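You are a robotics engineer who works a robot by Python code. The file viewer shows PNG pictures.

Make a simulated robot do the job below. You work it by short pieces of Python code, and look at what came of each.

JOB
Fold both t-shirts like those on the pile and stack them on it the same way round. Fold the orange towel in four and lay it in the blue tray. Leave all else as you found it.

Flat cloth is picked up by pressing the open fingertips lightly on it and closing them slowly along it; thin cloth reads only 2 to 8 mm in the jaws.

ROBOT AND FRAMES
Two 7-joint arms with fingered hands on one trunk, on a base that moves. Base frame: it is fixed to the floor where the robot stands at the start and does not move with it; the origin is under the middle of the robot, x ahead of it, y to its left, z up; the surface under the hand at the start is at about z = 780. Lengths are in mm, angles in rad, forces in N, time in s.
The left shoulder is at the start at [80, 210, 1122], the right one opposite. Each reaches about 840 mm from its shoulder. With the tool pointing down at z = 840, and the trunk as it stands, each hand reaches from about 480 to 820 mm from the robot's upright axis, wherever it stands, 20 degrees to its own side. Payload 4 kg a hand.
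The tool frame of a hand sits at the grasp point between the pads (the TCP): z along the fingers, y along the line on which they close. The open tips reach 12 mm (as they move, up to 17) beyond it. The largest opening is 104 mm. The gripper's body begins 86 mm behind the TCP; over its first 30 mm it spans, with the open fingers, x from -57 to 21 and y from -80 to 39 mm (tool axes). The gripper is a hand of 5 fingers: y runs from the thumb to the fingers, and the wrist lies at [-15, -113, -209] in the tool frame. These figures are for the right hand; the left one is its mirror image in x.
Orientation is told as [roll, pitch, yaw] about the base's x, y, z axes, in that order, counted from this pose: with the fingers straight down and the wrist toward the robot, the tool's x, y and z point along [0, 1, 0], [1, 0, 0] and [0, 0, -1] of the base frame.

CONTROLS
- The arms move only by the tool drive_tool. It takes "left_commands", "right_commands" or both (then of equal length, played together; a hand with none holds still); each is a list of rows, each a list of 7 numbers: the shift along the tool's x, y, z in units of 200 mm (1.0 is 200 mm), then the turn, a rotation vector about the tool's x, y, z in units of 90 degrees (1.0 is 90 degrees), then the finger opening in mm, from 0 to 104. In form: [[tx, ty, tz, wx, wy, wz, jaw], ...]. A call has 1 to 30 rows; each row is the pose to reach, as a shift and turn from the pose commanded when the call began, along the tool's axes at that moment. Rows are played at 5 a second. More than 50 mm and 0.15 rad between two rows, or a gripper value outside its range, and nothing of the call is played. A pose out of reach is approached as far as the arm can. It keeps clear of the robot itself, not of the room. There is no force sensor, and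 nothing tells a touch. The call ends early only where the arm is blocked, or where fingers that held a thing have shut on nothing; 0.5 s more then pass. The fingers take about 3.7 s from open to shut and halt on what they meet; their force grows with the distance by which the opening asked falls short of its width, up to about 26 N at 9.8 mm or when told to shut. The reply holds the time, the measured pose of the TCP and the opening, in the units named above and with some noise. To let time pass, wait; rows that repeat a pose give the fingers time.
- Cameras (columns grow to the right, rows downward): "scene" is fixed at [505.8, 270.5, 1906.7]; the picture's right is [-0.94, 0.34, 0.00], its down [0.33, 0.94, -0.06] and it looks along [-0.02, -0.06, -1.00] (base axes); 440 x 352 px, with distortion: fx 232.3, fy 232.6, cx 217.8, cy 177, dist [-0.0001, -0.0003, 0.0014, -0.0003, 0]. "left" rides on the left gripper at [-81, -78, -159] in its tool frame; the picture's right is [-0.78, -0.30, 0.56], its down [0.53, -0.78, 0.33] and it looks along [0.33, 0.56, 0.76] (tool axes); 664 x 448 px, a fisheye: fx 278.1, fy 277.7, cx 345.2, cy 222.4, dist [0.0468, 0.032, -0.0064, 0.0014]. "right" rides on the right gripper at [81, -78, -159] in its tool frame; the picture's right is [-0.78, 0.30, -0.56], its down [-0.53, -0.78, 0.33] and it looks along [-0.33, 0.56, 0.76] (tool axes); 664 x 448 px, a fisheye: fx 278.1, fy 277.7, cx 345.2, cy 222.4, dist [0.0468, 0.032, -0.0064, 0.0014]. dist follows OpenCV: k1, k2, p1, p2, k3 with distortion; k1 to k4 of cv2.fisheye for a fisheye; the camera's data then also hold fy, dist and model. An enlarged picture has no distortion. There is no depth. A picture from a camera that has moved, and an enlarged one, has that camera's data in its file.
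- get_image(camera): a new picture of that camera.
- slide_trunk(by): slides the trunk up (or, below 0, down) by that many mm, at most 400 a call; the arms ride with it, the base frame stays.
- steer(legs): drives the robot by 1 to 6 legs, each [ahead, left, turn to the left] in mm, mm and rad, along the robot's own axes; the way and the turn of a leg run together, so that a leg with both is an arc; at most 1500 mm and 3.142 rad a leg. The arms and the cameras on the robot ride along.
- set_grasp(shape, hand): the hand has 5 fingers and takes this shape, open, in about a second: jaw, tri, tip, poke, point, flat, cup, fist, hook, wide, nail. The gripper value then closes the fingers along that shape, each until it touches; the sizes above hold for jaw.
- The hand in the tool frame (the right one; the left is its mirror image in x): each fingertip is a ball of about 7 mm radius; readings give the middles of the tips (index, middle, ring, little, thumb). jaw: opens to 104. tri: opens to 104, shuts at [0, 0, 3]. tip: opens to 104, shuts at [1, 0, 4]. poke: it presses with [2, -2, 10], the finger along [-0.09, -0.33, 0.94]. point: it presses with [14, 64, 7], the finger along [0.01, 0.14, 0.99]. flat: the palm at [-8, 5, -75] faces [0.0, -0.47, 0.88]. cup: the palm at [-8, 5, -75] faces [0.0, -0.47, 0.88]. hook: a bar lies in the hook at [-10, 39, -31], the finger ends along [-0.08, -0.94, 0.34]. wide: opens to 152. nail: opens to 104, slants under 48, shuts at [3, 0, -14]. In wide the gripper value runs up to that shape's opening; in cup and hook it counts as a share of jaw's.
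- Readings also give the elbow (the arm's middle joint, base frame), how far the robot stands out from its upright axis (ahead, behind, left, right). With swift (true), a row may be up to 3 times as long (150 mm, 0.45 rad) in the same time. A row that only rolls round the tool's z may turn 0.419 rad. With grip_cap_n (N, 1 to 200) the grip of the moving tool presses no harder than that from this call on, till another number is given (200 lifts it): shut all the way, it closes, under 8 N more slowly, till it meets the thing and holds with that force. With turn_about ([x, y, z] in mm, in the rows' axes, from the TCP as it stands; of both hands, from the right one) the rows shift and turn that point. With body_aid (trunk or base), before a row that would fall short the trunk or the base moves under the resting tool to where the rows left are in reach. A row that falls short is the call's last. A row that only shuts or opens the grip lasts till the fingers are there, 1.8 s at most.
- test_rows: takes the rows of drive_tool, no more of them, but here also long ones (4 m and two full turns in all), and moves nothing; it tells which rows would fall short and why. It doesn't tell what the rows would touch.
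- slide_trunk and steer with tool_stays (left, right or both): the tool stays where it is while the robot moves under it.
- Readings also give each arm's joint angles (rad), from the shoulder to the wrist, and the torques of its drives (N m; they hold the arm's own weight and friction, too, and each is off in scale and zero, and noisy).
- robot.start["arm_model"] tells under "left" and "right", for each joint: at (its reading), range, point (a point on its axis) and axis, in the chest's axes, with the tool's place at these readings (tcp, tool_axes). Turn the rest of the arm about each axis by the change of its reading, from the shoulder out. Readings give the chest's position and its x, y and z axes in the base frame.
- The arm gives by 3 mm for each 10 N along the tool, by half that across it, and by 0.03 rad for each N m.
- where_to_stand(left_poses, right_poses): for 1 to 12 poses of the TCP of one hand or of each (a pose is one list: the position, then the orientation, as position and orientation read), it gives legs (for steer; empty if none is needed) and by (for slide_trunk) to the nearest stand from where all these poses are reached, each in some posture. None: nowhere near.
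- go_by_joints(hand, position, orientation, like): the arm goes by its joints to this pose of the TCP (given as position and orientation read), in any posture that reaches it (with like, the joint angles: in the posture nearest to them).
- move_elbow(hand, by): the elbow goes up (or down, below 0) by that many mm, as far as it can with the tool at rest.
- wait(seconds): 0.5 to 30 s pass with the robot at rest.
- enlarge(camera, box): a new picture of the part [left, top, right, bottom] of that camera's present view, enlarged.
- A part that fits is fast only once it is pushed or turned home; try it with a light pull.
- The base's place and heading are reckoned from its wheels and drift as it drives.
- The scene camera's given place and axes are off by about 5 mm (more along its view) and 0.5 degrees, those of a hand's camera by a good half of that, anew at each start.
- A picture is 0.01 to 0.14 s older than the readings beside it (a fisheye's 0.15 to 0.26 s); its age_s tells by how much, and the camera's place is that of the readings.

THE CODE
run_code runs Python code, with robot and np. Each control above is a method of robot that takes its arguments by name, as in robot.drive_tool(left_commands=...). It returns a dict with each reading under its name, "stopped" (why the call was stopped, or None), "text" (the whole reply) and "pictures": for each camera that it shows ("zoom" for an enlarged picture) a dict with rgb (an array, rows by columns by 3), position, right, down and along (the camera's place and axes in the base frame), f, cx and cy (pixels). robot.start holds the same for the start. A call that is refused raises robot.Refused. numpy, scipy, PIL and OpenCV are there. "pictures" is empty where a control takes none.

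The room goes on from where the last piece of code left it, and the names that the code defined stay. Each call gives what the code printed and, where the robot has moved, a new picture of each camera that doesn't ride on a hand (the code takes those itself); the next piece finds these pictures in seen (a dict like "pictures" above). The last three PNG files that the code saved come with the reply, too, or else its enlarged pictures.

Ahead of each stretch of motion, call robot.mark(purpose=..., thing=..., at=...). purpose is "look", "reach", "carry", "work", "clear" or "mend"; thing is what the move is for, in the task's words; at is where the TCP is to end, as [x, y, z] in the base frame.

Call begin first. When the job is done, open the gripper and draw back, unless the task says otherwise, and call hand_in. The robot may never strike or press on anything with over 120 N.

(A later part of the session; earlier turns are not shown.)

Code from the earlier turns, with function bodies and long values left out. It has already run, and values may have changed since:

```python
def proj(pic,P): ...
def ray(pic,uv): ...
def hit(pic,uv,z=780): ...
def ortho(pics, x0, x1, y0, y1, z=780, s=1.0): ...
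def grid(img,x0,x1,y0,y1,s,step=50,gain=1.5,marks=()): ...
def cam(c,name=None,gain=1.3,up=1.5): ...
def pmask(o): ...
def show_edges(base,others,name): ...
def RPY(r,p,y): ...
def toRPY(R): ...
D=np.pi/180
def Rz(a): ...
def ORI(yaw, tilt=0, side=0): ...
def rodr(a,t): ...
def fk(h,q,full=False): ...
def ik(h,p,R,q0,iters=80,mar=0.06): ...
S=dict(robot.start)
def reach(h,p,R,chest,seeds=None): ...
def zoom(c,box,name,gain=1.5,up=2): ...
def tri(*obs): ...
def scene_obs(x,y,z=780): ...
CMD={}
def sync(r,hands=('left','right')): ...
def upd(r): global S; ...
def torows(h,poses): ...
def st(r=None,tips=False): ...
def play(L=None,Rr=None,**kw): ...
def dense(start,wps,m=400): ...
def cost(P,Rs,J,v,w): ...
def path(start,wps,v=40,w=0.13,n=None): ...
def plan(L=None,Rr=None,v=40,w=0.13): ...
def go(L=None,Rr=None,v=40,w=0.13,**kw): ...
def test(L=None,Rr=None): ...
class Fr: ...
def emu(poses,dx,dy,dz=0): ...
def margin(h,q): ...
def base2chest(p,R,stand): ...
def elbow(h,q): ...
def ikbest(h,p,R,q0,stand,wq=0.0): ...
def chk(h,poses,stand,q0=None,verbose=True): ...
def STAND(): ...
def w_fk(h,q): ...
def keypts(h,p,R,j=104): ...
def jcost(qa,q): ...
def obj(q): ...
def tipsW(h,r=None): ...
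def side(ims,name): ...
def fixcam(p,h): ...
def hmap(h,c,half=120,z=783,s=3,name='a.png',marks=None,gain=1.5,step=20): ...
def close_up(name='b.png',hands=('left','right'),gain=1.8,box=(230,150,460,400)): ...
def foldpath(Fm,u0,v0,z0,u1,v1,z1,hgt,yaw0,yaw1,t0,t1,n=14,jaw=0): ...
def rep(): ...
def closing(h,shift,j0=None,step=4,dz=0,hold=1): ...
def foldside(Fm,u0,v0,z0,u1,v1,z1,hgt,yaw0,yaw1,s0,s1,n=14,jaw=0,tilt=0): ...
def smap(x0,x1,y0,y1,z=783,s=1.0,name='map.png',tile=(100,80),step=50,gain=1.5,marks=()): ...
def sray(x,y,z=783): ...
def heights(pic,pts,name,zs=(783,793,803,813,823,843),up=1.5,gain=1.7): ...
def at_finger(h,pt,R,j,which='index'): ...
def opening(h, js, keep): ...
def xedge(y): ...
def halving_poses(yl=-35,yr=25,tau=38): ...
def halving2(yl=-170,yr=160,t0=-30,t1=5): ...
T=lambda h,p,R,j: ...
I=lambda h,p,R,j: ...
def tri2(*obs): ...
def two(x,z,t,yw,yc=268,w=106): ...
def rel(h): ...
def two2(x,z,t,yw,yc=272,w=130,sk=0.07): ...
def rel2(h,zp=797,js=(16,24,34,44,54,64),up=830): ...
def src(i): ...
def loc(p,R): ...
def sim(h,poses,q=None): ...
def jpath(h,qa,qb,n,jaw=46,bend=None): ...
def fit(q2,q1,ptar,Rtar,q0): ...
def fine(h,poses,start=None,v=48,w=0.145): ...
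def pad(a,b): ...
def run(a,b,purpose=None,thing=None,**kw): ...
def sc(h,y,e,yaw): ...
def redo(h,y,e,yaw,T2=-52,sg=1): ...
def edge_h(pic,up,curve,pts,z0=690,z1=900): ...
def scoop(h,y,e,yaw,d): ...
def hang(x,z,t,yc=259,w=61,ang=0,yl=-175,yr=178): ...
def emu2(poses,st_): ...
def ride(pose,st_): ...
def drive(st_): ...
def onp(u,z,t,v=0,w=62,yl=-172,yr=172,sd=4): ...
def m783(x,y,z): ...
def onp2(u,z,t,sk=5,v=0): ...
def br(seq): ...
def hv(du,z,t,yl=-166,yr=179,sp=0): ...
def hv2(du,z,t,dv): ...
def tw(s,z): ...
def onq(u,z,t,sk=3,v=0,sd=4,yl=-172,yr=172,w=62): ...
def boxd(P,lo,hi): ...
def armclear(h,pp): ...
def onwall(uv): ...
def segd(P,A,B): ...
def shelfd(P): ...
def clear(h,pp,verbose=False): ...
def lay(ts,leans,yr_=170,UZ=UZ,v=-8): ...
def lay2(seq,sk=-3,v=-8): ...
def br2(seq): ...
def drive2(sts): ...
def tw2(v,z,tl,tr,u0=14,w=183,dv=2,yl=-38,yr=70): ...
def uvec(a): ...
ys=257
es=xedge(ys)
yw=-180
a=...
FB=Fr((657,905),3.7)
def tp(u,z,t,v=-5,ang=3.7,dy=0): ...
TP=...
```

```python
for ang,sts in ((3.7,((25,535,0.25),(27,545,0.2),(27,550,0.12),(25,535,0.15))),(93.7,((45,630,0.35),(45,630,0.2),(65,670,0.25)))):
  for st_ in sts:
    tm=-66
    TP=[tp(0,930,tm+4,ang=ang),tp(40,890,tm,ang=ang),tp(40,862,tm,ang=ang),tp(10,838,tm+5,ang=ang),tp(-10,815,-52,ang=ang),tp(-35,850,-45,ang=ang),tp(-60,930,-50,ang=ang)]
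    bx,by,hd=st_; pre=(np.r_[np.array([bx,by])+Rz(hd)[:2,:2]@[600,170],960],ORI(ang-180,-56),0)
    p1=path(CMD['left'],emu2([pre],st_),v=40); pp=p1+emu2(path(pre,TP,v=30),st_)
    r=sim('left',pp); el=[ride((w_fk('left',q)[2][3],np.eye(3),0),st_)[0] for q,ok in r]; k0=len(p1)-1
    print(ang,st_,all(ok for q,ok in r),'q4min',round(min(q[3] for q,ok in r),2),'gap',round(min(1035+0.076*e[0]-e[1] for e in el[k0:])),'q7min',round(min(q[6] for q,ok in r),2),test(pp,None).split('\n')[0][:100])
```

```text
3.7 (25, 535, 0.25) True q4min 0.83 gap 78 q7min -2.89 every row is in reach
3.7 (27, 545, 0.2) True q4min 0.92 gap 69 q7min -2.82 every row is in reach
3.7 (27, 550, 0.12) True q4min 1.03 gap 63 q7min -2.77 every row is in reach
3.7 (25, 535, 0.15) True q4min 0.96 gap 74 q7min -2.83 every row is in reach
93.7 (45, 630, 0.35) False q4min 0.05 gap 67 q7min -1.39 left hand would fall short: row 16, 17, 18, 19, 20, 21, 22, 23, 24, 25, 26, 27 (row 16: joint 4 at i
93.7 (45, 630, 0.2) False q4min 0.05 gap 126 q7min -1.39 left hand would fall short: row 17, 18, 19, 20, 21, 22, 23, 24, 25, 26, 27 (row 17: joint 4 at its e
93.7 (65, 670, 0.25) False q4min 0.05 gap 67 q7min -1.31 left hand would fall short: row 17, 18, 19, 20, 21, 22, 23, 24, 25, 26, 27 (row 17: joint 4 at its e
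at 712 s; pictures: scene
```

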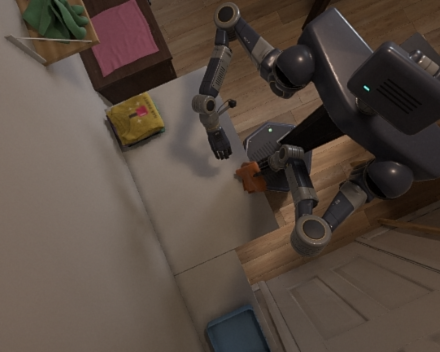

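```python
st_=(22,518,0.2); bx,by,hd=st_; pre=(np.r_[np.array([bx,by])+Rz(hd)[:2,:2]@[600,170],960],ORI(-176.3,-58),0)
p1=path(CMD['left'],[(np.array([370,300,945.]),ORI(-175,-55),0)]+emu2([pre],st_),v=30)
if run(p1,None,'carry','folded orange towel'):
    robot.mark(purpose='carry',thing='folded orange towel',at=[640,900,930])
    r=drive2([st_]); st()
    cam('left','l.png',1.7); cam('right','r.png',1.7); hmap('left',(650,890),half=170,z=828,s=2.4,name='a.png',gain=1.8)
```

```text
13 rows
base [22.7, 515.5, 0.206] None
left [572.  801.6 960. ] rpy [  -0.2   58.1 -176.3] grip 11.2 err [0. 0. 0.] q [ 0.64  1.76 -1.77  1.55  1.5  -1.11 -2.33] elb [ 233.  973. 1230.]
right [403.3 394.3 899.7] rpy [ 0.  -6.4 90.3] grip 54.9 err [0. 0. 0.] q [ 1.47  1.4  -1.76  1.98  1.98 -1.   -1.05] elb [ 210.   41. 1121.]
t 718.9 base [22.7, 515.5, 0.206] chest [20.6, 518.3, 1167.7] stopped None
at 720 s; pictures: scene, l.png, r.png, a.png
```

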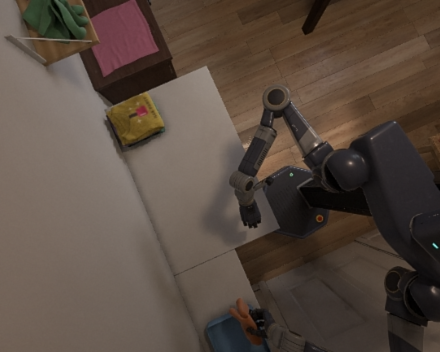

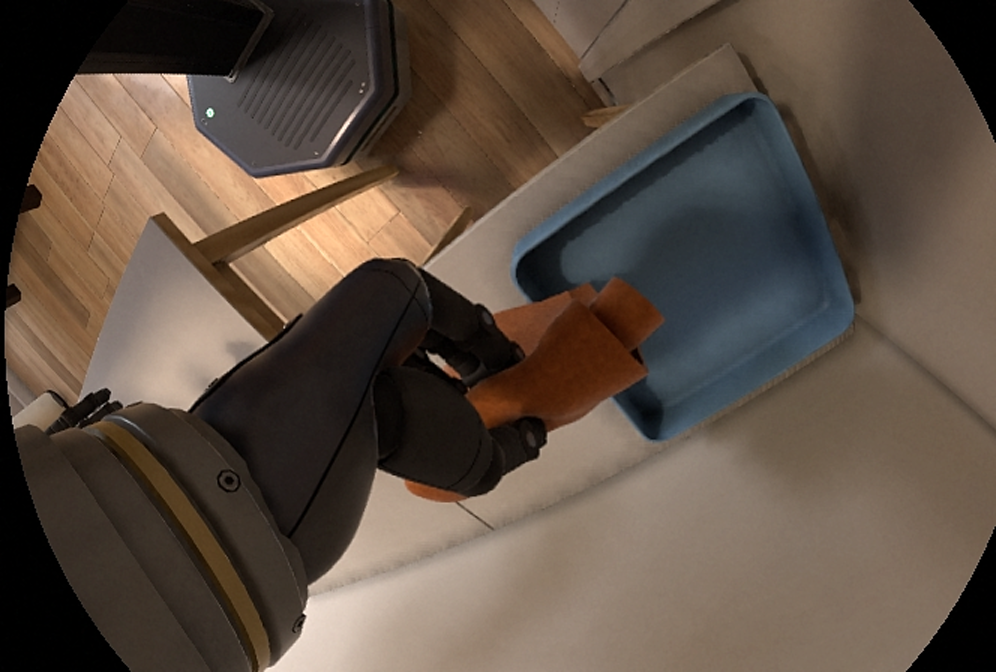

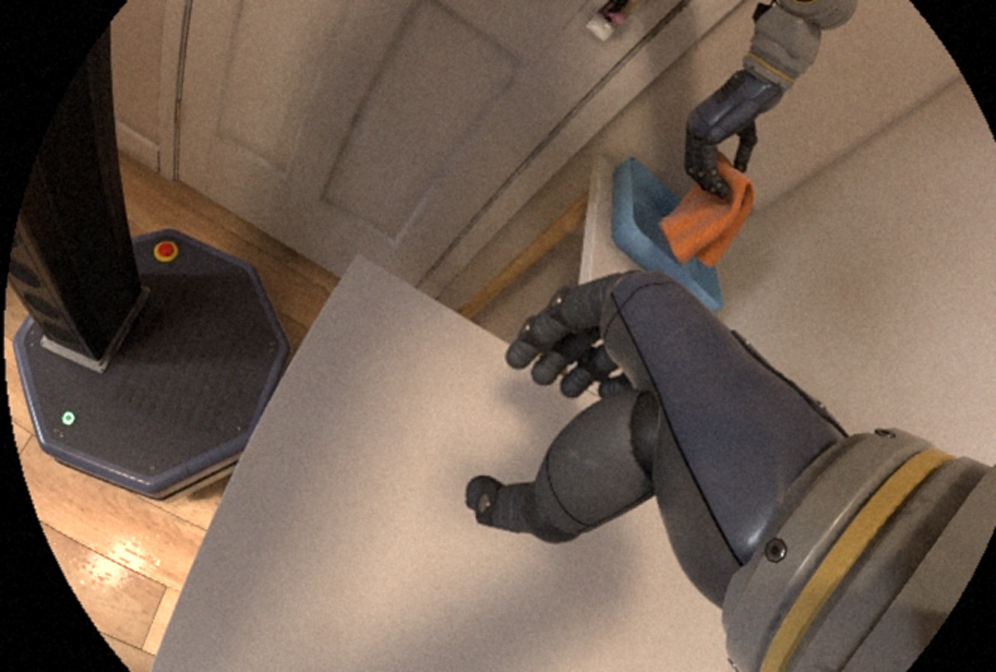

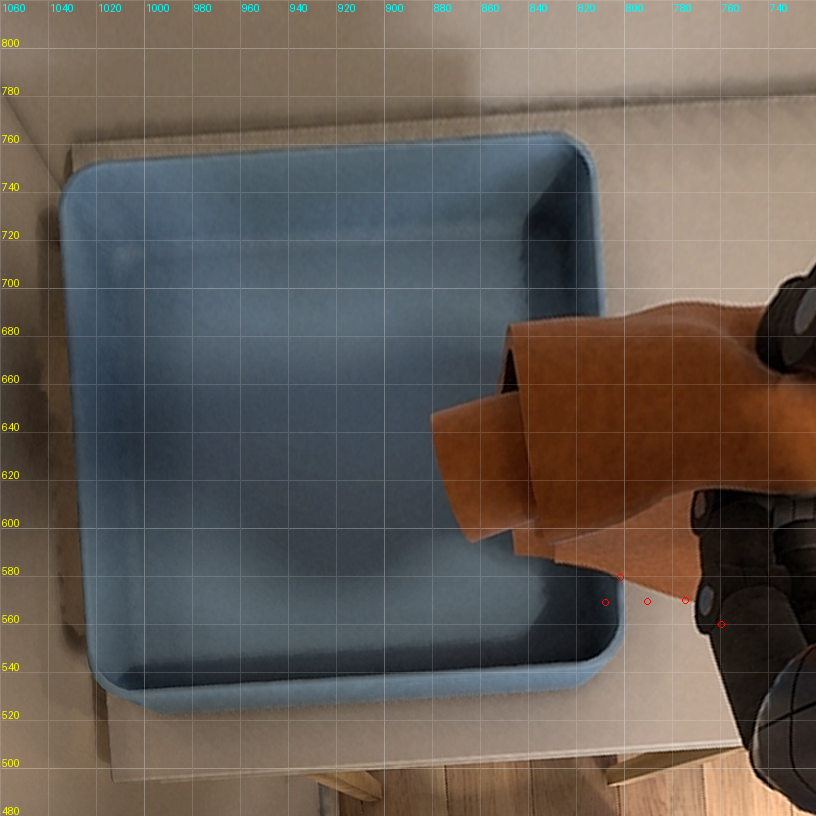

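```python
import inspect
st()
print(CMD['left'])
```

```text
left [572.  801.6 960. ] rpy [  -0.2   58.1 -176.3] grip 11.2 err [0. 0. 0.] q [ 0.64  1.76 -1.77  1.55  1.5  -1.11 -2.33] elb [ 233.  973. 1230.]
right [403.3 394.3 899.7] rpy [ 0.  -6.4 90.3] grip 54.9 err [0. 0. 0.] q [ 1.47  1.4  -1.76  1.98  1.98 -1.   -1.05] elb [ 210.   41. 1121.]
t 718.9 base [22.7, 515.5, 0.206] chest [20.6, 518.3, 1167.7] stopped None
[array([572. , 801.6, 960. ]), array([[ 0.06793595, -0.52736709,  0.84691715],
       [-0.99768745, -0.03411149,  0.05878918],
       [-0.00211387, -0.84895251, -0.52846492]]), 0.0]
at 720 s; pictures: none, as the robot has not moved
```

```python
cam('left','a.png',1.5)
cam('right','b.png',1.5)
hmap('left',(648,918),half=170,z=828,s=3,name='c.png',gain=1.5)
```

```text
at 720 s; pictures: a.png, b.png, c.png
```

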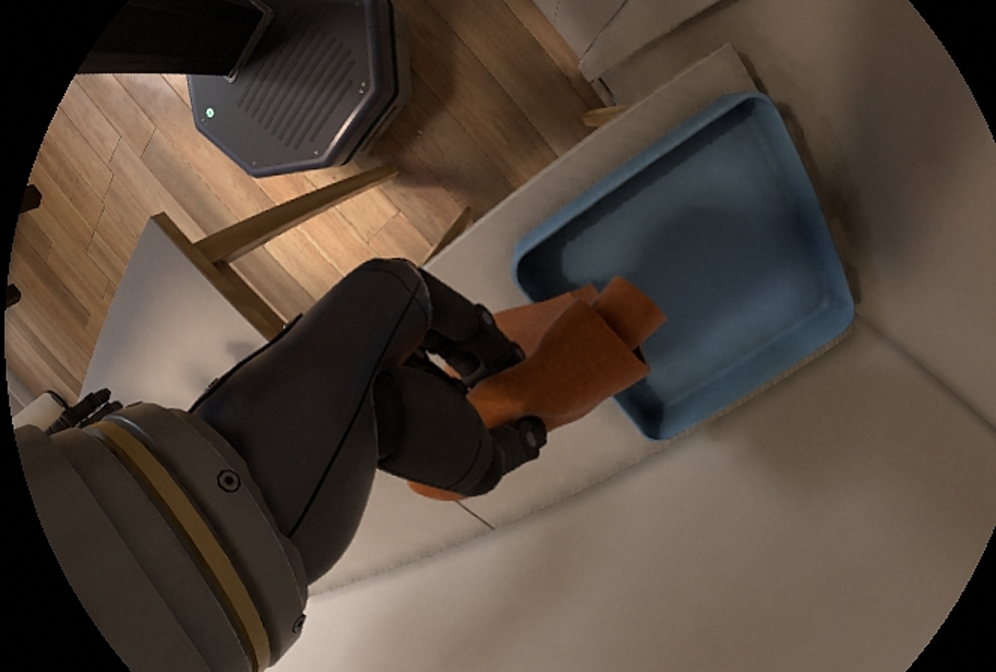

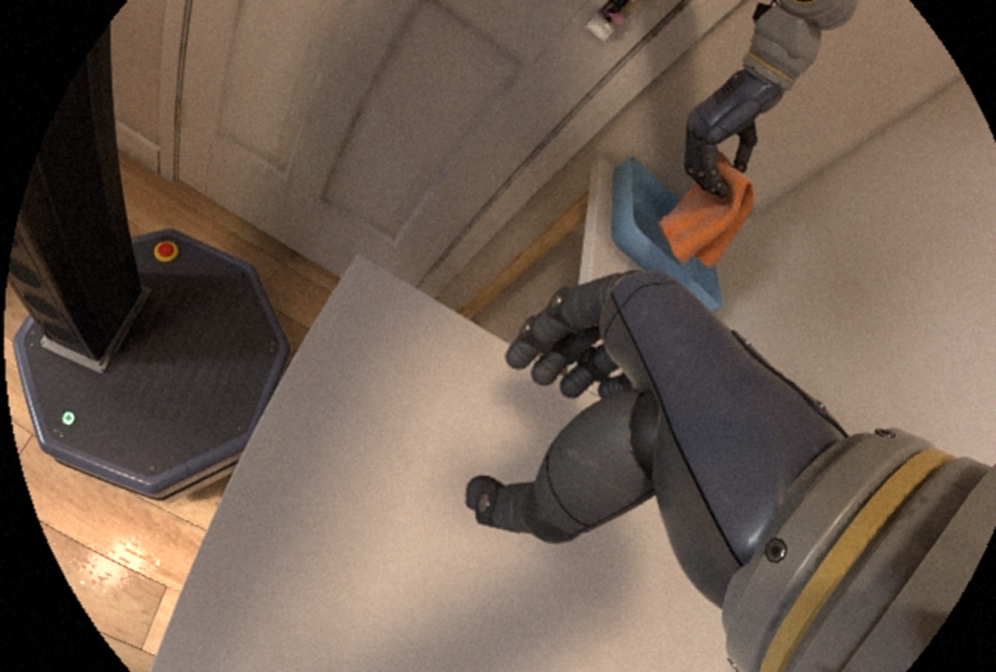

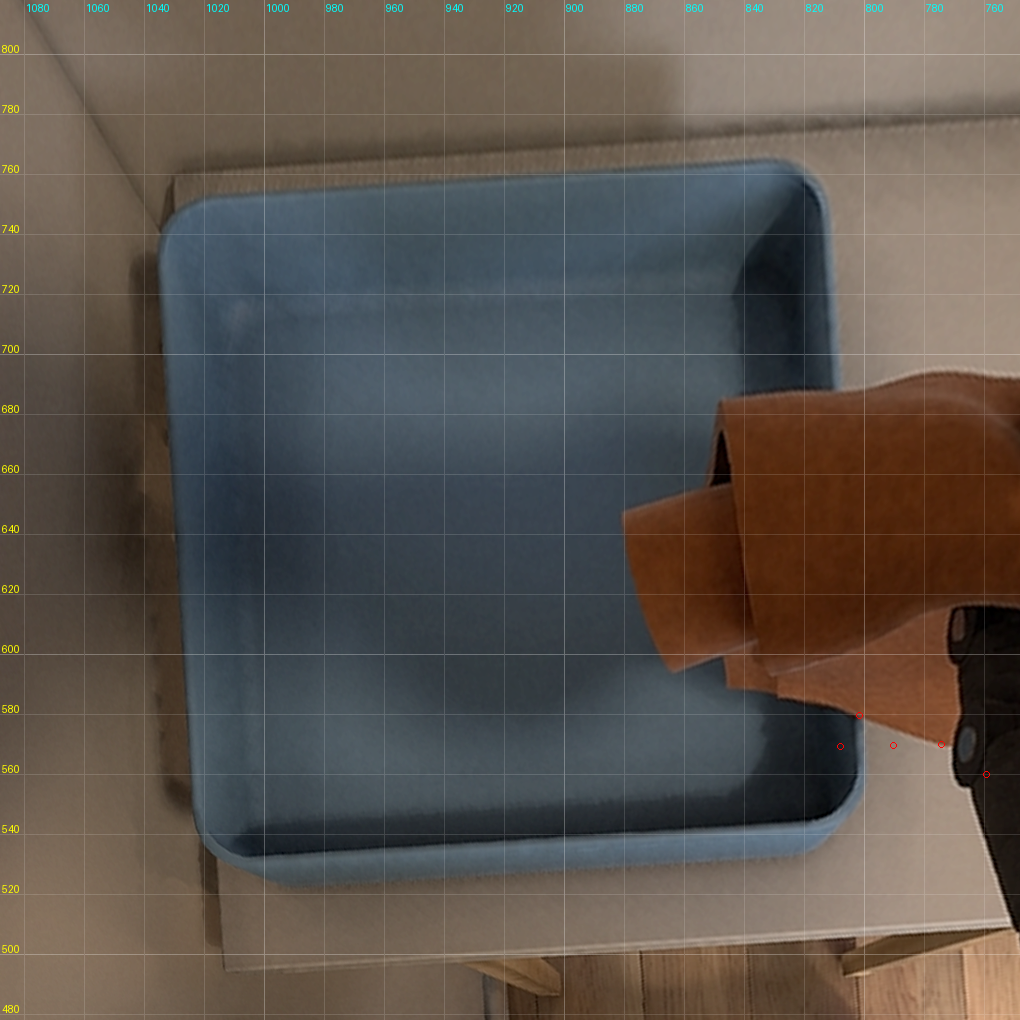

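```python
zoom('right',[400,60,540,220],'a.png',1.5,1)
print(tipsW('left'))
```

```text
[[569.08793053 807.84019441 948.836675  ]
 [569.50613981 790.03019065 947.52561934]
 [569.85104128 774.20517853 953.13008492]
 [559.89885903 759.18197303 958.97365957]
 [579.49688525 801.59149329 968.41823255]]
at 720 s; pictures: a.png
```

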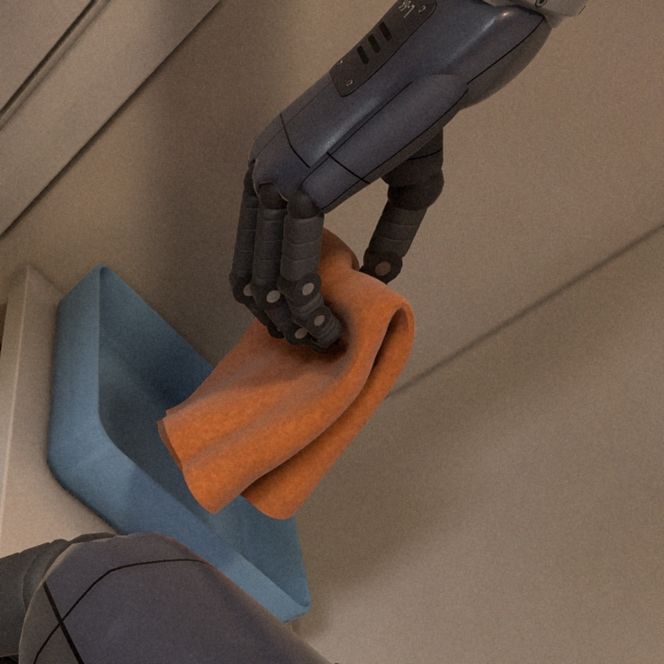

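```python
def tp(u,z,t,v=-5,ang=3.5,dy=0,j=0):
    Fq=Fr((648,918),ang); return (Fq.P(u,v,z),ORI(ang-180+dy,t),j)
W=[tp(15,945,-62,v=-15),tp(50,905,-66),tp(52,880,-66)]
a,b=plan(W,None,v=25,w=0.08)
print(test(a,None).split('\n')[0])
qs=sim('left',a)
print(type(qs), len(qs))
for w in W: print(np.round(keypts('left',w[0],w[1],12)).tolist())
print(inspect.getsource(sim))
```

```text
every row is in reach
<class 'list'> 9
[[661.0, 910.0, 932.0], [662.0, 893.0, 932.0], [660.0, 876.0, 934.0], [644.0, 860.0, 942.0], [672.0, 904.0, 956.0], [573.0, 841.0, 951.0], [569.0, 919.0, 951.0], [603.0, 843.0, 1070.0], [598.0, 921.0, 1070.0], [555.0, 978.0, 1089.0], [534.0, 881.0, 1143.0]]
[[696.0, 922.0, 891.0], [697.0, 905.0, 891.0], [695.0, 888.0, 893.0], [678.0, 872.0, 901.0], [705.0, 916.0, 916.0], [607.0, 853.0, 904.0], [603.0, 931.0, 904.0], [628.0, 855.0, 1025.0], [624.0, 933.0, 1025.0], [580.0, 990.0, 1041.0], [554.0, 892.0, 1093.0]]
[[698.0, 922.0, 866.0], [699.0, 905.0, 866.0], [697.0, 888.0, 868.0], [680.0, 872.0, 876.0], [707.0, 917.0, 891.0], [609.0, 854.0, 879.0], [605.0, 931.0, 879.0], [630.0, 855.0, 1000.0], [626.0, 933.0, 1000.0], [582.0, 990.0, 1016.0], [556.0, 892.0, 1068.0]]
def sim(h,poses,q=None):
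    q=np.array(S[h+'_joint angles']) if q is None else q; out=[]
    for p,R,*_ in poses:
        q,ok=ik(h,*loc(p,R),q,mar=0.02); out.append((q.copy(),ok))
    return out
at 720 s; pictures: scene
```

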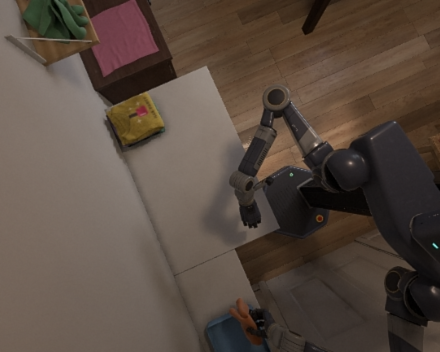

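```python
W2=W+[tp(45,858,-65),tp(15,835,-60),tp(-12,815,-52)]
a2,_=plan(W2,None,v=25,w=0.08)
print(test(a2,None).split('\n')[0])
qs=sim('left',a2)
for (q,ok),p in zip(qs,a2):
    e=w_fk('left',q)[2][3]; print(np.round(p[0]),ok,np.round(e),round(1035+0.076*e[0]-e[1]),np.round(q,2))
```

```text
every row is in reach
[585. 821. 960.] True [ 231.  975. 1224.] 77 [ 0.66  1.74 -1.77  1.48  1.51 -1.09 -2.41]
[598. 840. 959.] True [ 229.  977. 1219.] 75 [ 0.67  1.73 -1.77  1.41  1.52 -1.08 -2.49]
[612. 859. 957.] True [ 230.  978. 1213.] 74 [ 0.67  1.7  -1.77  1.34  1.54 -1.07 -2.57]
[628. 876. 955.] True [ 233.  977. 1205.] 76 [ 0.66  1.68 -1.77  1.25  1.55 -1.05 -2.65]
[645. 892. 951.] True [ 239.  974. 1197.] 80 [ 0.63  1.65 -1.76  1.15  1.56 -1.04 -2.73]
[664. 904. 945.] True [ 249.  967. 1187.] 87 [ 0.6   1.62 -1.76  1.04  1.57 -1.02 -2.8 ]
[682. 911. 933.] True [ 257.  960. 1174.] 95 [ 0.56  1.58 -1.76  0.95  1.56 -0.97 -2.85]
[695. 915. 914.] True [ 265.  953. 1160.] 102 [ 0.53  1.53 -1.77  0.88  1.54 -0.91 -2.89]
[700. 916. 892.] True [ 268.  949. 1146.] 107 [ 0.51  1.48 -1.78  0.84  1.53 -0.86 -2.9 ]
[698. 916. 869.] True [ 270.  945. 1134.] 110 [ 0.5   1.44 -1.79  0.81  1.52 -0.83 -2.91]
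[685. 915. 849.] True [ 267.  947. 1128.] 108 [ 0.51  1.42 -1.81  0.83  1.51 -0.84 -2.9 ]
[666. 914. 837.] True [ 260.  954. 1128.] 101 [ 0.54  1.42 -1.83  0.88  1.51 -0.87 -2.88]
[650. 913. 825.] True [ 260.  954. 1127.] 101 [ 0.54  1.41 -1.84  0.88  1.54 -0.94 -2.89]
[636. 912. 815.] True [ 263.  951. 1126.] 104 [ 0.53  1.41 -1.84  0.86  1.57 -1.   -2.92]
at 720 s; pictures: scene
```

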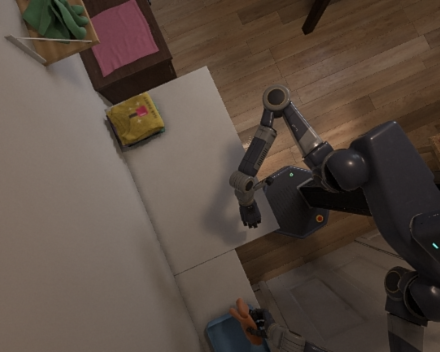

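```python
W=[(np.array([625,850,956.]),ORI(-176.4,-61),0),tp(35,930,-64,v=-12),tp(52,885,-66)]
a,b=plan(W,None,v=25,w=0.08)
qs=sim('left',a)
print([round(1035+0.076*w_fk('left',q)[2][3][0]-w_fk('left',q)[2][3][1]) for q,ok in qs])
ok=run(a,None,'carry','orange towel')
st()
cam('left','a.png',1.6)
zoom('right',[400,70,530,230],'b.png',1.5,1)
```

```text
[81, 81, 82, 84, 87, 91, 97, 103, 108]
9 rows
left [701.1 916.5 884.7] rpy [  -0.3   66.  -176.6] grip 10.1 err [ 0.9  0.3 -0.3] q [ 0.51  1.48 -1.78  0.84  1.51 -0.86 -2.88] elb [ 267.  950. 1141.]
right [403.4 394.2 899.6] rpy [ 0.  -6.4 90.2] grip 54.9 err [ 0.1 -0.1 -0.1] q [ 1.47  1.41 -1.75  1.99  1.99 -1.01 -1.04] elb [ 210.   40. 1120.]
t 722.2 base [22.8, 515.5, 0.206] chest [21.2, 518.5, 1164.8] stopped None
at 722 s; pictures: scene, a.png, b.png
```

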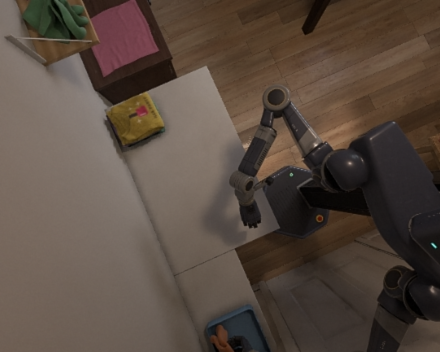

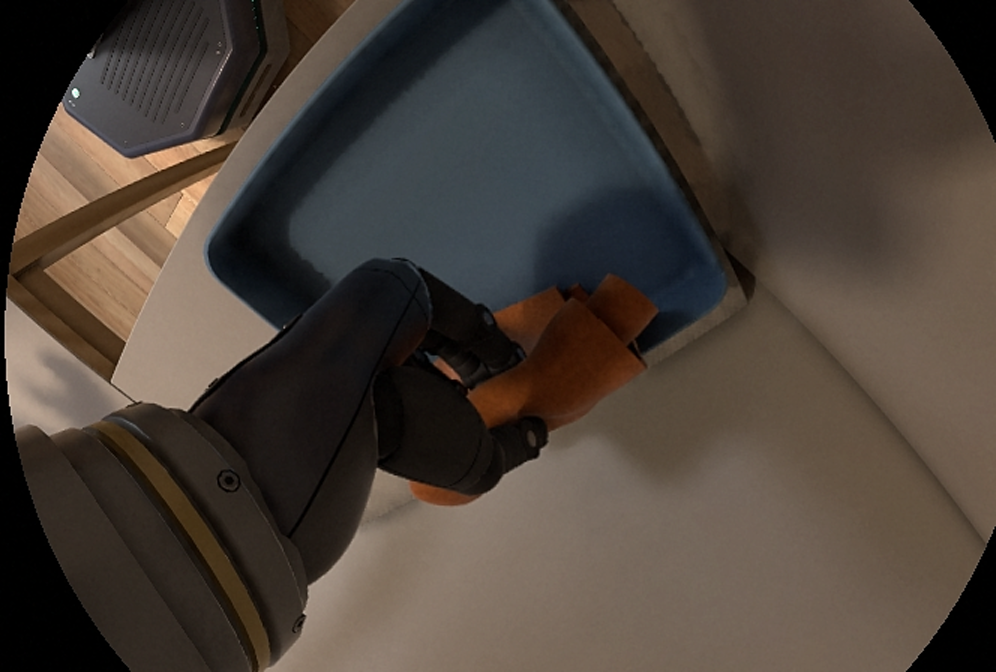

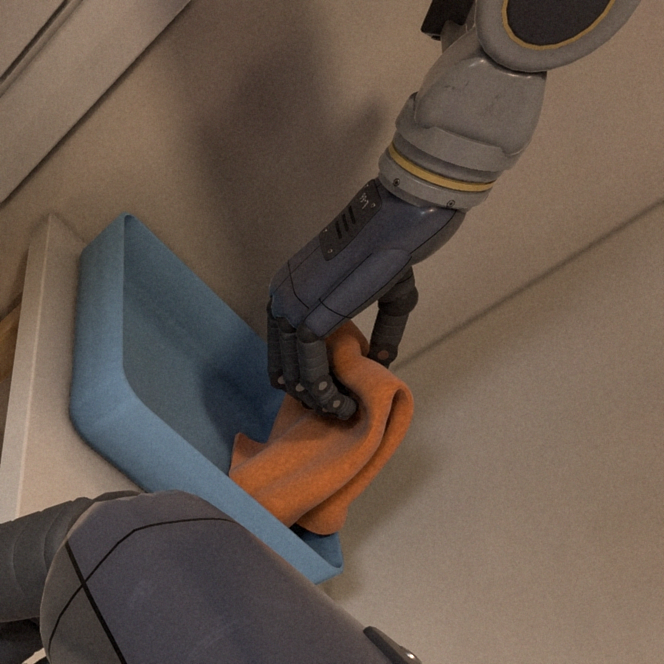

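```python
st()
print(CMD['left'][0], S['t'])
pl=zoom('left',[290,150,470,300],'a.png',1.8,1)
pr=zoom('right',[430,130,510,210],'b.png',1.6,1)
print(pl['rgb'].shape, pr['rgb'].shape)
```

```text
left [701.1 916.5 884.7] rpy [  -0.3   66.  -176.6] grip 10.1 err [ 0.9  0.3 -0.3] q [ 0.51  1.48 -1.78  0.84  1.51 -0.86 -2.88] elb [ 267.  950. 1141.]
right [403.4 394.2 899.6] rpy [ 0.  -6.4 90.2] grip 54.9 err [ 0.1 -0.1 -0.1] q [ 1.47  1.41 -1.75  1.99  1.99 -1.01 -1.04] elb [ 210.   40. 1120.]
t 722.2 base [22.8, 515.5, 0.206] chest [21.2, 518.5, 1164.8] stopped None
[700.20825222 916.18385006 885.        ] 722.2
(664, 664, 3) (664, 664, 3)
at 722 s; pictures: a.png, b.png
```

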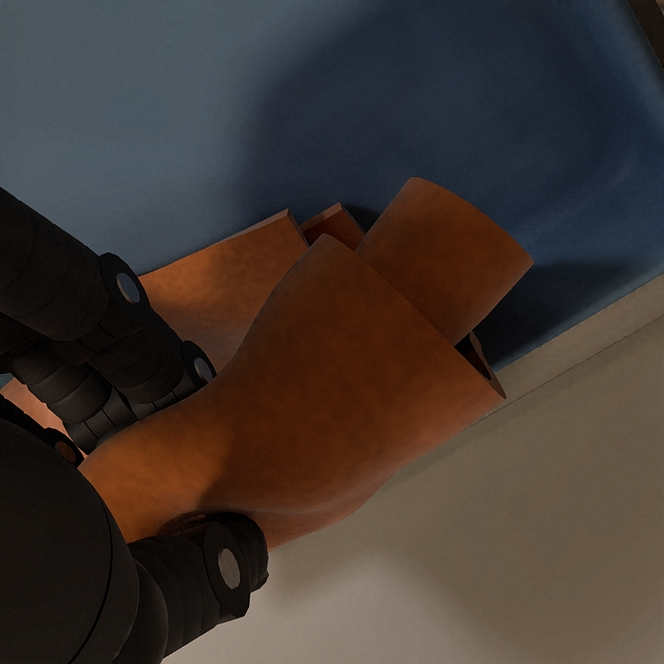

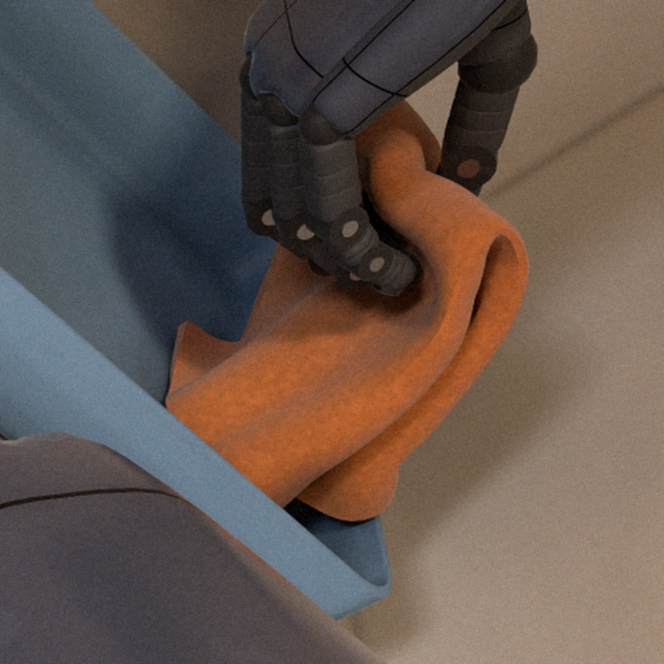

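```python
W=[tp(44,864,-65),tp(16,838,-60),tp(-14,818,-53)]
a,b=plan(W,None,v=12,w=0.05)
ok=run(a,None,'carry','orange towel')
st()
cam('left','a.png',1.7)
pr=zoom('right',[400,100,510,210],'b.png',1.6,1)
hmap('left',(648,918),half=140,z=792,s=3,name='c.png',gain=1.7)
```

```text
9 rows
left [634.6 911.5 817.6] rpy [   0.2   53.  -176.3] grip 7.3 err [ 0.3 -0.7 -0.4] q [ 0.55  1.42 -1.84  0.92  1.54 -0.99 -2.88] elb [ 256.  959. 1127.]
right [403.4 394.2 899.6] rpy [ 0.  -6.4 90.2] grip 54.9 err [ 0.1 -0.1 -0.1] q [ 1.47  1.4  -1.75  1.98  1.99 -1.01 -1.05] elb [ 210.   40. 1120.]
t 725.2 base [22.8, 515.5, 0.206] chest [20.9, 518.4, 1165.7] stopped None
at 725 s; pictures: scene, a.png, b.png, c.png
```

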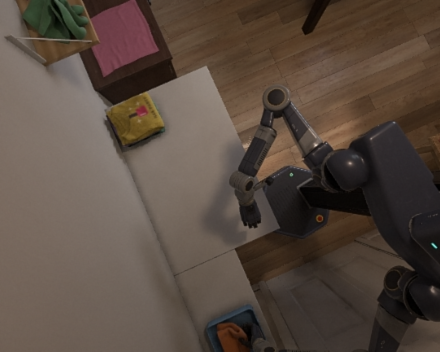

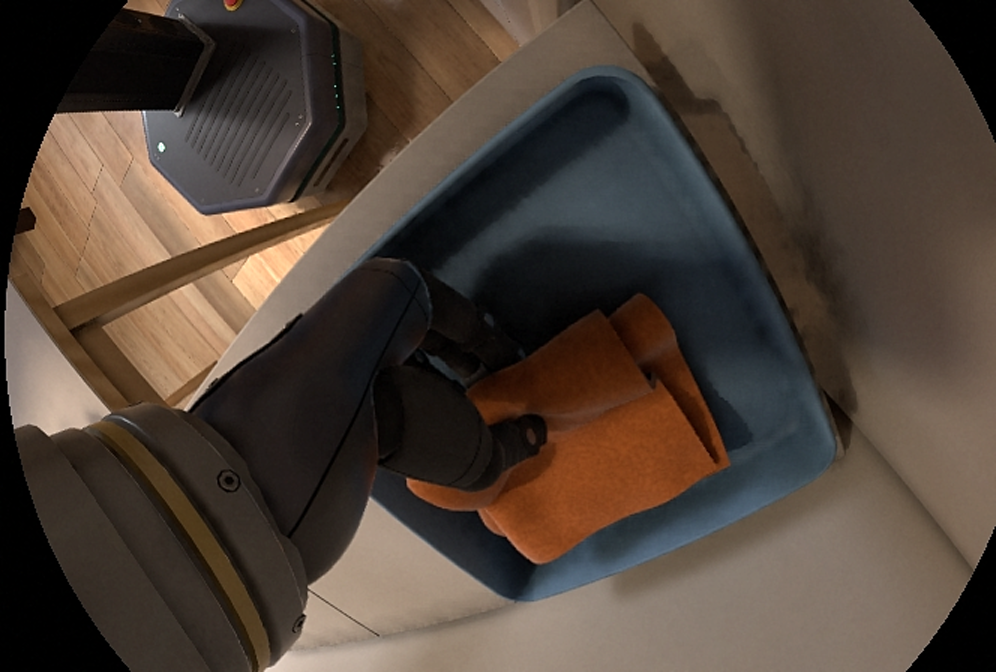

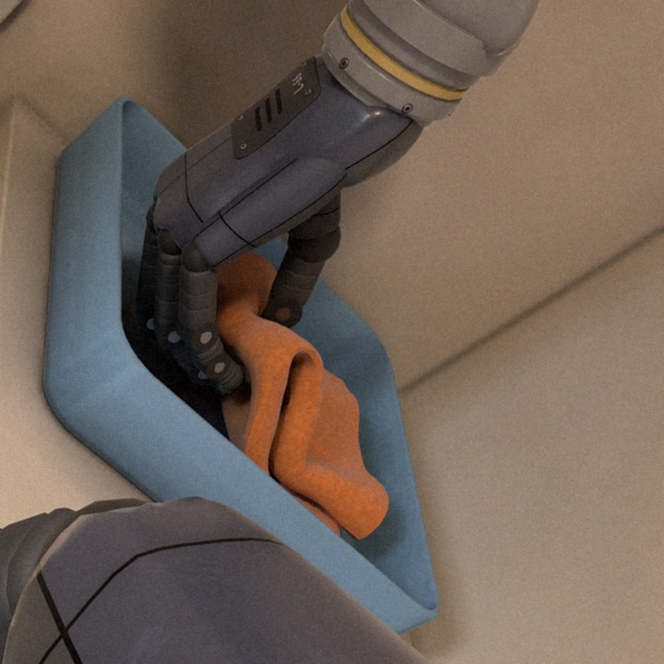

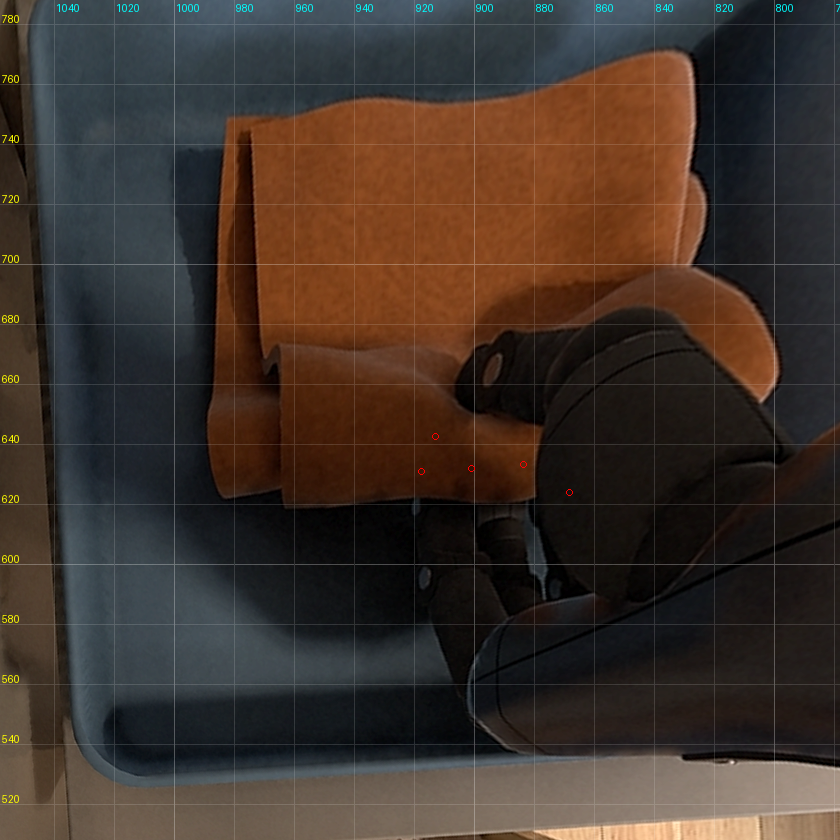

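```python
pl=fixcam(zoom('left',[220,150,380,290],'a.png',2.5,1),'left')
pr=fixcam(zoom('right',[405,120,475,190],'b.png',2.0,1),'right')
print(tipsW('left'))
```

```text
[[630.75042788 917.64909082 806.67253568]
 [631.92504137 900.78708098 805.73290421]
 [633.07386453 883.34179483 812.85485593]
 [623.7622515  868.15680137 819.09343242]
 [642.554792   912.70477074 823.57995082]]
at 725 s; pictures: a.png, b.png
```

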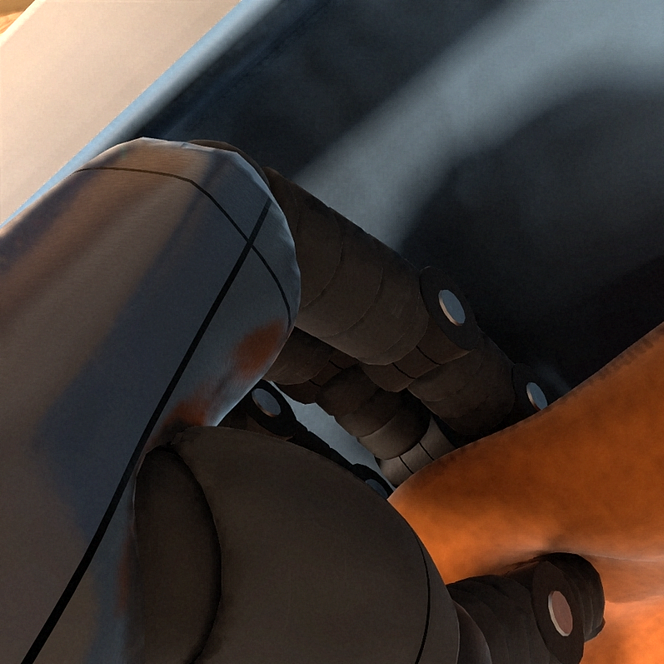

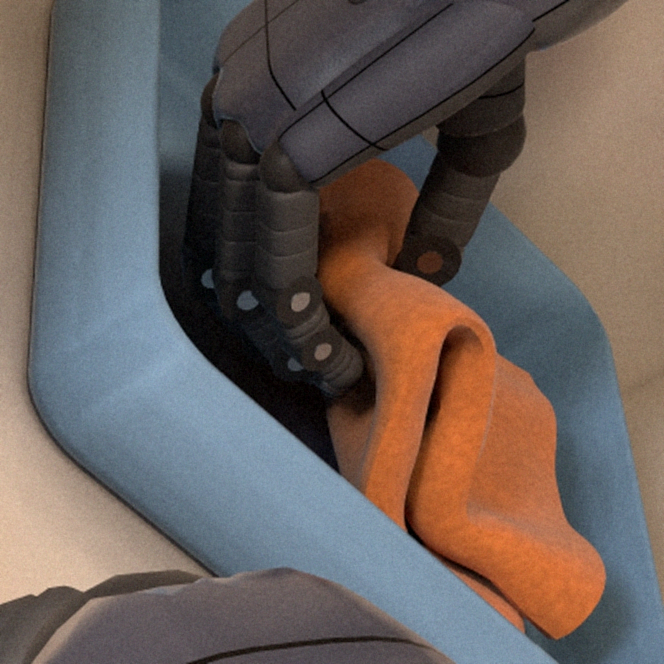

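```python
p0,R0_,_=CMD['left']
def onplane(pic,uv,xt):
    o=np.array(pic['position']); d=ray(pic,uv); n=R0_[:,0]
    t=(xt-(o-p0)@n)/(d@n); X=o+t*d; return np.round(X),np.round((X-p0)@R0_)
print('index PIP',onplane(pl,(451,307),-14)); print('index DIP',onplane(pl,(536,395),-13))
print('index MCP back',onplane(pl,(215,140),-6))
print('mid PIP',onplane(pr,(208,279),19)); print('mid PIP back',onplane(pr,(183,270),11)); print('mid MCP back',onplane(pr,(202,95),11))
print('ring PIP',onplane(pr,(247,300),36)); print('little PIP',onplane(pr,(300,301),52))
for u,z,t in[(-14,818,-53),(-36,818,-45),(-40,820,-42),(-40,822,-48)]:
    w=tp(u,z,t); a,_=plan([w],None,v=12,w=0.05); print(u,z,t,test(a,None).split('\n')[0][:60], np.round(sim('left',a)[-1][0],2))
```

```text
index PIP (array([591., 924., 810.]), array([-14.,  32., -29.]))
index DIP (array([614., 924., 805.]), array([-13.,  22.,  -7.]))
index MCP back (array([547., 913., 819.]), array([ -6.,  52., -70.]))
mid PIP (array([587., 890., 802.]), array([ 19.,  42., -29.]))
mid PIP back (array([584., 898., 795.]), array([ 11.,  49., -27.]))
mid MCP back (array([545., 896., 835.]), array([ 11.,  41., -82.]))
ring PIP (array([592., 874., 812.]), array([ 36.,  31., -32.]))
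little PIP (array([594., 858., 828.]), array([ 52.,  18., -41.]))
-14 818 -53 every row is in reach [ 0.55  1.42 -1.84  0.9   1.54 -0.99 -2.89]
-36 818 -45 every row is in reach [ 0.53  1.44 -1.83  0.87  1.61 -1.15 -2.93]
-40 820 -42 every row is in reach [ 0.5   1.45 -1.83  0.82  1.64 -1.21 -2.96]
-40 822 -48 every row is in reach [ 0.58  1.45 -1.85  0.96  1.58 -1.09 -2.88]
at 725 s; pictures: scene
```

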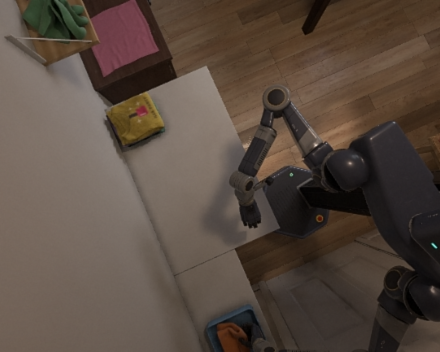

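```python
Fq=Fr((648,918),3.5); eu=np.array([np.cos(3.5*D),np.sin(3.5*D),0]); C0=np.array([648,918,0.])
def clear(p,R,j):
    j=max(j,7); f=(j-7)/97
    B=np.array([[0,j/2+14,4],[0,30+40*f,-7-8*f],[0,49+25*f,-27-12*f],[0,47,-78],[0,39,-90],[0,0,-140]],float)
    Wd=p+B@R.T; Q=np.c_[(Wd-C0)@eu,Wd[:,2]]
    Q=np.concatenate([np.linspace(Q[i],Q[i+1],20) for i in range(len(Q)-1)])
    d=np.hypot(Q[:,0]+108,np.maximum(Q[:,1]-828,0)); d[(Q[:,0]<-108)&(Q[:,1]<828)]*=-1
    return round(d.min(),1),round(Q[:,1].min()-785,1)
print('now',clear(*CMD['left']))
WA=[tp(-20,819,-47),tp(-31,823,-43)]
a,_=plan(WA,None,v=8,w=0.05)
print(test(a,None).split('\n')[0])
for p,(q,ok) in zip(a,sim('left',a)): print(np.round(p[0]),clear(*p),ok,np.round(q,2))
def tipp(u,z,t,j,v=1,dy=0): return I('left',Fq.P(u,v,z),ORI(3.5-180+dy,t),j)
pA,RA,_=WA[-1]; tipA=pA+RA@np.array([-6,11,4.]); print((tipA-C0)@eu,tipA)
WB=[tipp(-37,812,-43,28),tipp(-55,818,-44,55),tipp(-78,842,-46,78),tipp(-88,890,-50,85)]
b=path(WA[-1][:2]+(7,),WB,12,0.05)
for p,(q,ok) in zip(b,sim('left',b)):
    e=w_fk('left',q)[2][3]; print(np.round(p[0]),round(p[2]),clear(*p),ok,np.round(q,2),round(1035+0.076*e[0]-e[1]))
```

```text
now (np.float64(3.0), np.float64(10.1))
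every row is in reach
[633. 912. 818.] (np.float64(4.5), np.float64(12.7)) True [ 0.52  1.42 -1.83  0.86  1.58 -1.05 -2.92]
[629. 912. 819.] (np.float64(5.9), np.float64(15.7)) True [ 0.5   1.43 -1.82  0.82  1.6  -1.1  -2.95]
[624. 912. 820.] (np.float64(6.2), np.float64(19.0)) True [ 0.49  1.44 -1.82  0.79  1.63 -1.16 -2.97]
[617. 911. 823.] (np.float64(5.1), np.float64(22.7)) True [ 0.48  1.45 -1.82  0.79  1.64 -1.2  -2.97]
-36.316897277560926 [611.68979252 916.78104126 812.57260323]
[621. 911. 825.] 15 (np.float64(8.6), np.float64(22.4)) True [ 0.47  1.45 -1.81  0.76  1.65 -1.21 -2.98] 117
[624. 912. 828.] 23 (np.float64(11.2), np.float64(22.3)) False [ 0.47  1.42 -1.74  0.75  1.57 -1.24 -2.98] 117
[624. 912. 831.] 31 (np.float64(12.1), np.float64(22.7)) False [ 0.47  1.43 -1.73  0.76  1.57 -1.25 -2.98] 117
[622. 911. 834.] 39 (np.float64(11.2), np.float64(23.6)) True [ 0.48  1.43 -1.73  0.78  1.57 -1.25 -2.98] 114
[619. 911. 839.] 47 (np.float64(9.2), np.float64(25.3)) True [ 0.5   1.44 -1.73  0.81  1.57 -1.25 -2.96] 109
[616. 911. 845.] 55 (np.float64(6.9), np.float64(28.3)) True [ 0.52  1.45 -1.73  0.85  1.56 -1.25 -2.94] 104
[612. 911. 852.] 62 (np.float64(4.5), np.float64(32.4)) True [ 0.55  1.47 -1.73  0.9   1.56 -1.25 -2.92] 97
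[607. 910. 862.] 70 (np.float64(9.4), np.float64(39.2)) True [ 0.58  1.49 -1.73  0.96  1.56 -1.25 -2.89] 90
[602. 910. 873.] 76 (np.float64(15.6), np.float64(47.8)) True [ 0.61  1.51 -1.72  1.01  1.56 -1.26 -2.87] 84
[598. 910. 884.] 79 (np.float64(22.6), np.float64(57.3)) True [ 0.64  1.53 -1.72  1.06  1.55 -1.26 -2.85] 78
[596. 910. 896.] 81 (np.float64(31.2), np.float64(67.7)) True [ 0.66  1.55 -1.71  1.11  1.55 -1.26 -2.83] 73
[594. 910. 907.] 82 (np.float64(40.3), np.float64(78.4)) True [ 0.68  1.57 -1.7   1.14  1.56 -1.26 -2.82] 70
[592. 910. 919.] 84 (np.float64(49.5), np.float64(89.2)) True [ 0.7   1.59 -1.69  1.17  1.56 -1.27 -2.8 ] 66
[589. 909. 931.] 85 (np.float64(59.2), np.float64(100.0)) True [ 0.71  1.61 -1.67  1.2   1.56 -1.27 -2.79] 63
at 725 s; pictures: scene
```

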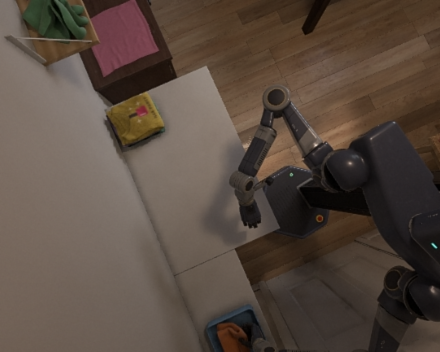

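```python
for dy in(-8,0,8):
    WA=[tp(-20,819,-47,dy=dy/2),tp(-30,823,-44,dy=dy)]
    WB=[tipp(-38,811,-45,28,dy=dy),tipp(-54,820,-45,55,dy=dy),tipp(-74,846,-46,76,v=-6,dy=dy),tipp(-80,880,-48,80,v=-35,dy=dy)]
    a=path(CMD['left'][:2]+(7,),[w[:2]+(7,) for w in WA]+WB,12,0.05)
    qs=sim('left',a); print(dy,test(a,None).split('\n')[0][:80])
    print(' q7',[round(q[6],2) for q,ok in qs]); print(' elb',[round(1035+0.076*w_fk('left',q)[2][3][0]-w_fk('left',q)[2][3][1]) for q,ok in qs]); print(' clr',[float(clear(*p)[0]) for p in a])
```

```text
Traceback (most recent call last):
  File "code297", line 4, in <module>
    a=path(CMD['left'][:2]+(7,),[w[:2]+(7,) for w in WA]+WB,12,0.05)
           ~~~~~~~~~~~~~~~^~~~~
TypeError: can only concatenate list (not "tuple") to list
at 725 s; pictures: none, as the robot has not moved
```

```python
for dy in(-8,0,8):
    WA=[tp(-20,819,-47,dy=dy/2),tp(-30,823,-44,dy=dy)]
    WB=[tipp(-38,811,-45,28,dy=dy),tipp(-54,820,-45,55,dy=dy),tipp(-74,846,-46,76,v=-6,dy=dy),tipp(-80,880,-48,80,v=-35,dy=dy)]
    a=path(tuple(CMD['left'][:2])+(7,),[w[:2]+(7,) for w in WA]+WB,12,0.05)
    qs=sim('left',a); print(dy,test(a,None).split('\n')[0][:80])
    print(' q7',[round(float(q[6]),2) for q,ok in qs]); print(' elb',[round(1035+0.076*w_fk('left',q)[2][3][0]-w_fk('left',q)[2][3][1]) for q,ok in qs]); print(' clr',[float(clear(*p)[0]) for p in a])
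```

```text
-8 left hand would fall short: row 4, 5, 6, 7, 8, 9, 10, 11, 12, 13 (row 4: joint 7
 q7 [-2.95, -2.98, -2.98, -2.98, -2.98, -2.98, -2.98, -2.98, -2.98, -2.98, -2.98, -2.98, -2.98, -2.98, -2.97, -2.95, -2.92, -2.89]
 elb [103, 105, 104, 102, 101, 101, 101, 100, 98, 96, 92, 87, 84, 81, 80, 79, 79, 79]
 clr [4.1, 5.7, 6.1, 4.9, 6.2, 7.5, 8.6, 9.0, 8.9, 8.2, 7.0, 10.3, 16.8, 23.9, 31.1, 38.2, 45.2, 52.3]
0 every row is in reach
 q7 [-2.92, -2.95, -2.95, -2.96, -2.96, -2.96, -2.95, -2.95, -2.93, -2.92, -2.89, -2.87, -2.85, -2.82, -2.79, -2.76, -2.73]
 elb [105, 110, 110, 110, 111, 110, 109, 107, 104, 100, 94, 90, 87, 85, 85, 85, 86]
 clr [4.7, 6.1, 4.8, 6.1, 7.7, 8.8, 9.2, 9.1, 8.5, 7.2, 10.6, 17.2, 24.4, 31.6, 38.6, 45.5, 52.6]
8 every row is in reach
 q7 [-2.88, -2.87, -2.85, -2.81, -2.8, -2.8, -2.8, -2.8, -2.79, -2.78, -2.77, -2.74, -2.72, -2.7, -2.67, -2.64, -2.61, -2.58]
 elb [104, 110, 114, 114, 115, 116, 116, 114, 112, 108, 104, 99, 94, 91, 90, 90, 90, 91]
 clr [4.1, 5.7, 6.1, 4.9, 6.4, 8.3, 9.8, 10.4, 10.3, 9.6, 8.5, 10.8, 17.4, 24.7, 31.9, 38.9, 45.9, 53.0]
at 725 s; pictures: scene
```

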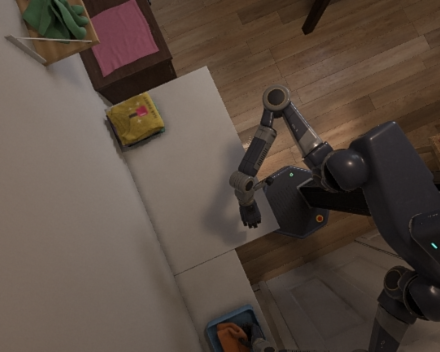

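```python
dy=5
WA=[tp(-20,818,-45,dy=dy/2),tp(-33,821,-38,dy=dy)]
a,_=plan(WA,None,v=8,w=0.06)
qs=sim('left',a); print([float(clear(*p)[0]) for p in a],[round(float(q[6]),2) for q,ok in qs])
if min(clear(*p)[0] for p in a)>4: ok=run(a,None,'carry','orange towel')
st()
cam('left','a.png',1.7)
pr=zoom('right',[400,110,500,210],'b.png',1.7,1)
hmap('left',(648,918),half=140,z=795,s=3,name='c.png',gain=1.7)
```

```text
[5.0, 7.0, 8.2, 8.3, 7.0] [-2.91, -2.92, -2.94, -2.94, -2.95]
5 rows
left [615.5 909.5 821.3] rpy [  -0.2   38.1 -171.7] grip 7.3 err [ 0.1 -1.5  0.3] q [ 0.4   1.44 -1.79  0.67  1.66 -1.31 -2.93] elb [ 287.  927. 1131.]
right [403.4 394.  899.6] rpy [ 0.  -6.4 90.2] grip 54.9 err [ 0.1 -0.3 -0.1] q [ 1.47  1.4  -1.75  1.99  1.98 -1.01 -1.05] elb [ 210.   40. 1120.]
t 726.6 base [22.8, 515.5, 0.206] chest [21.1, 518.2, 1165.6] stopped None
at 727 s; pictures: scene, a.png, b.png, c.png
```

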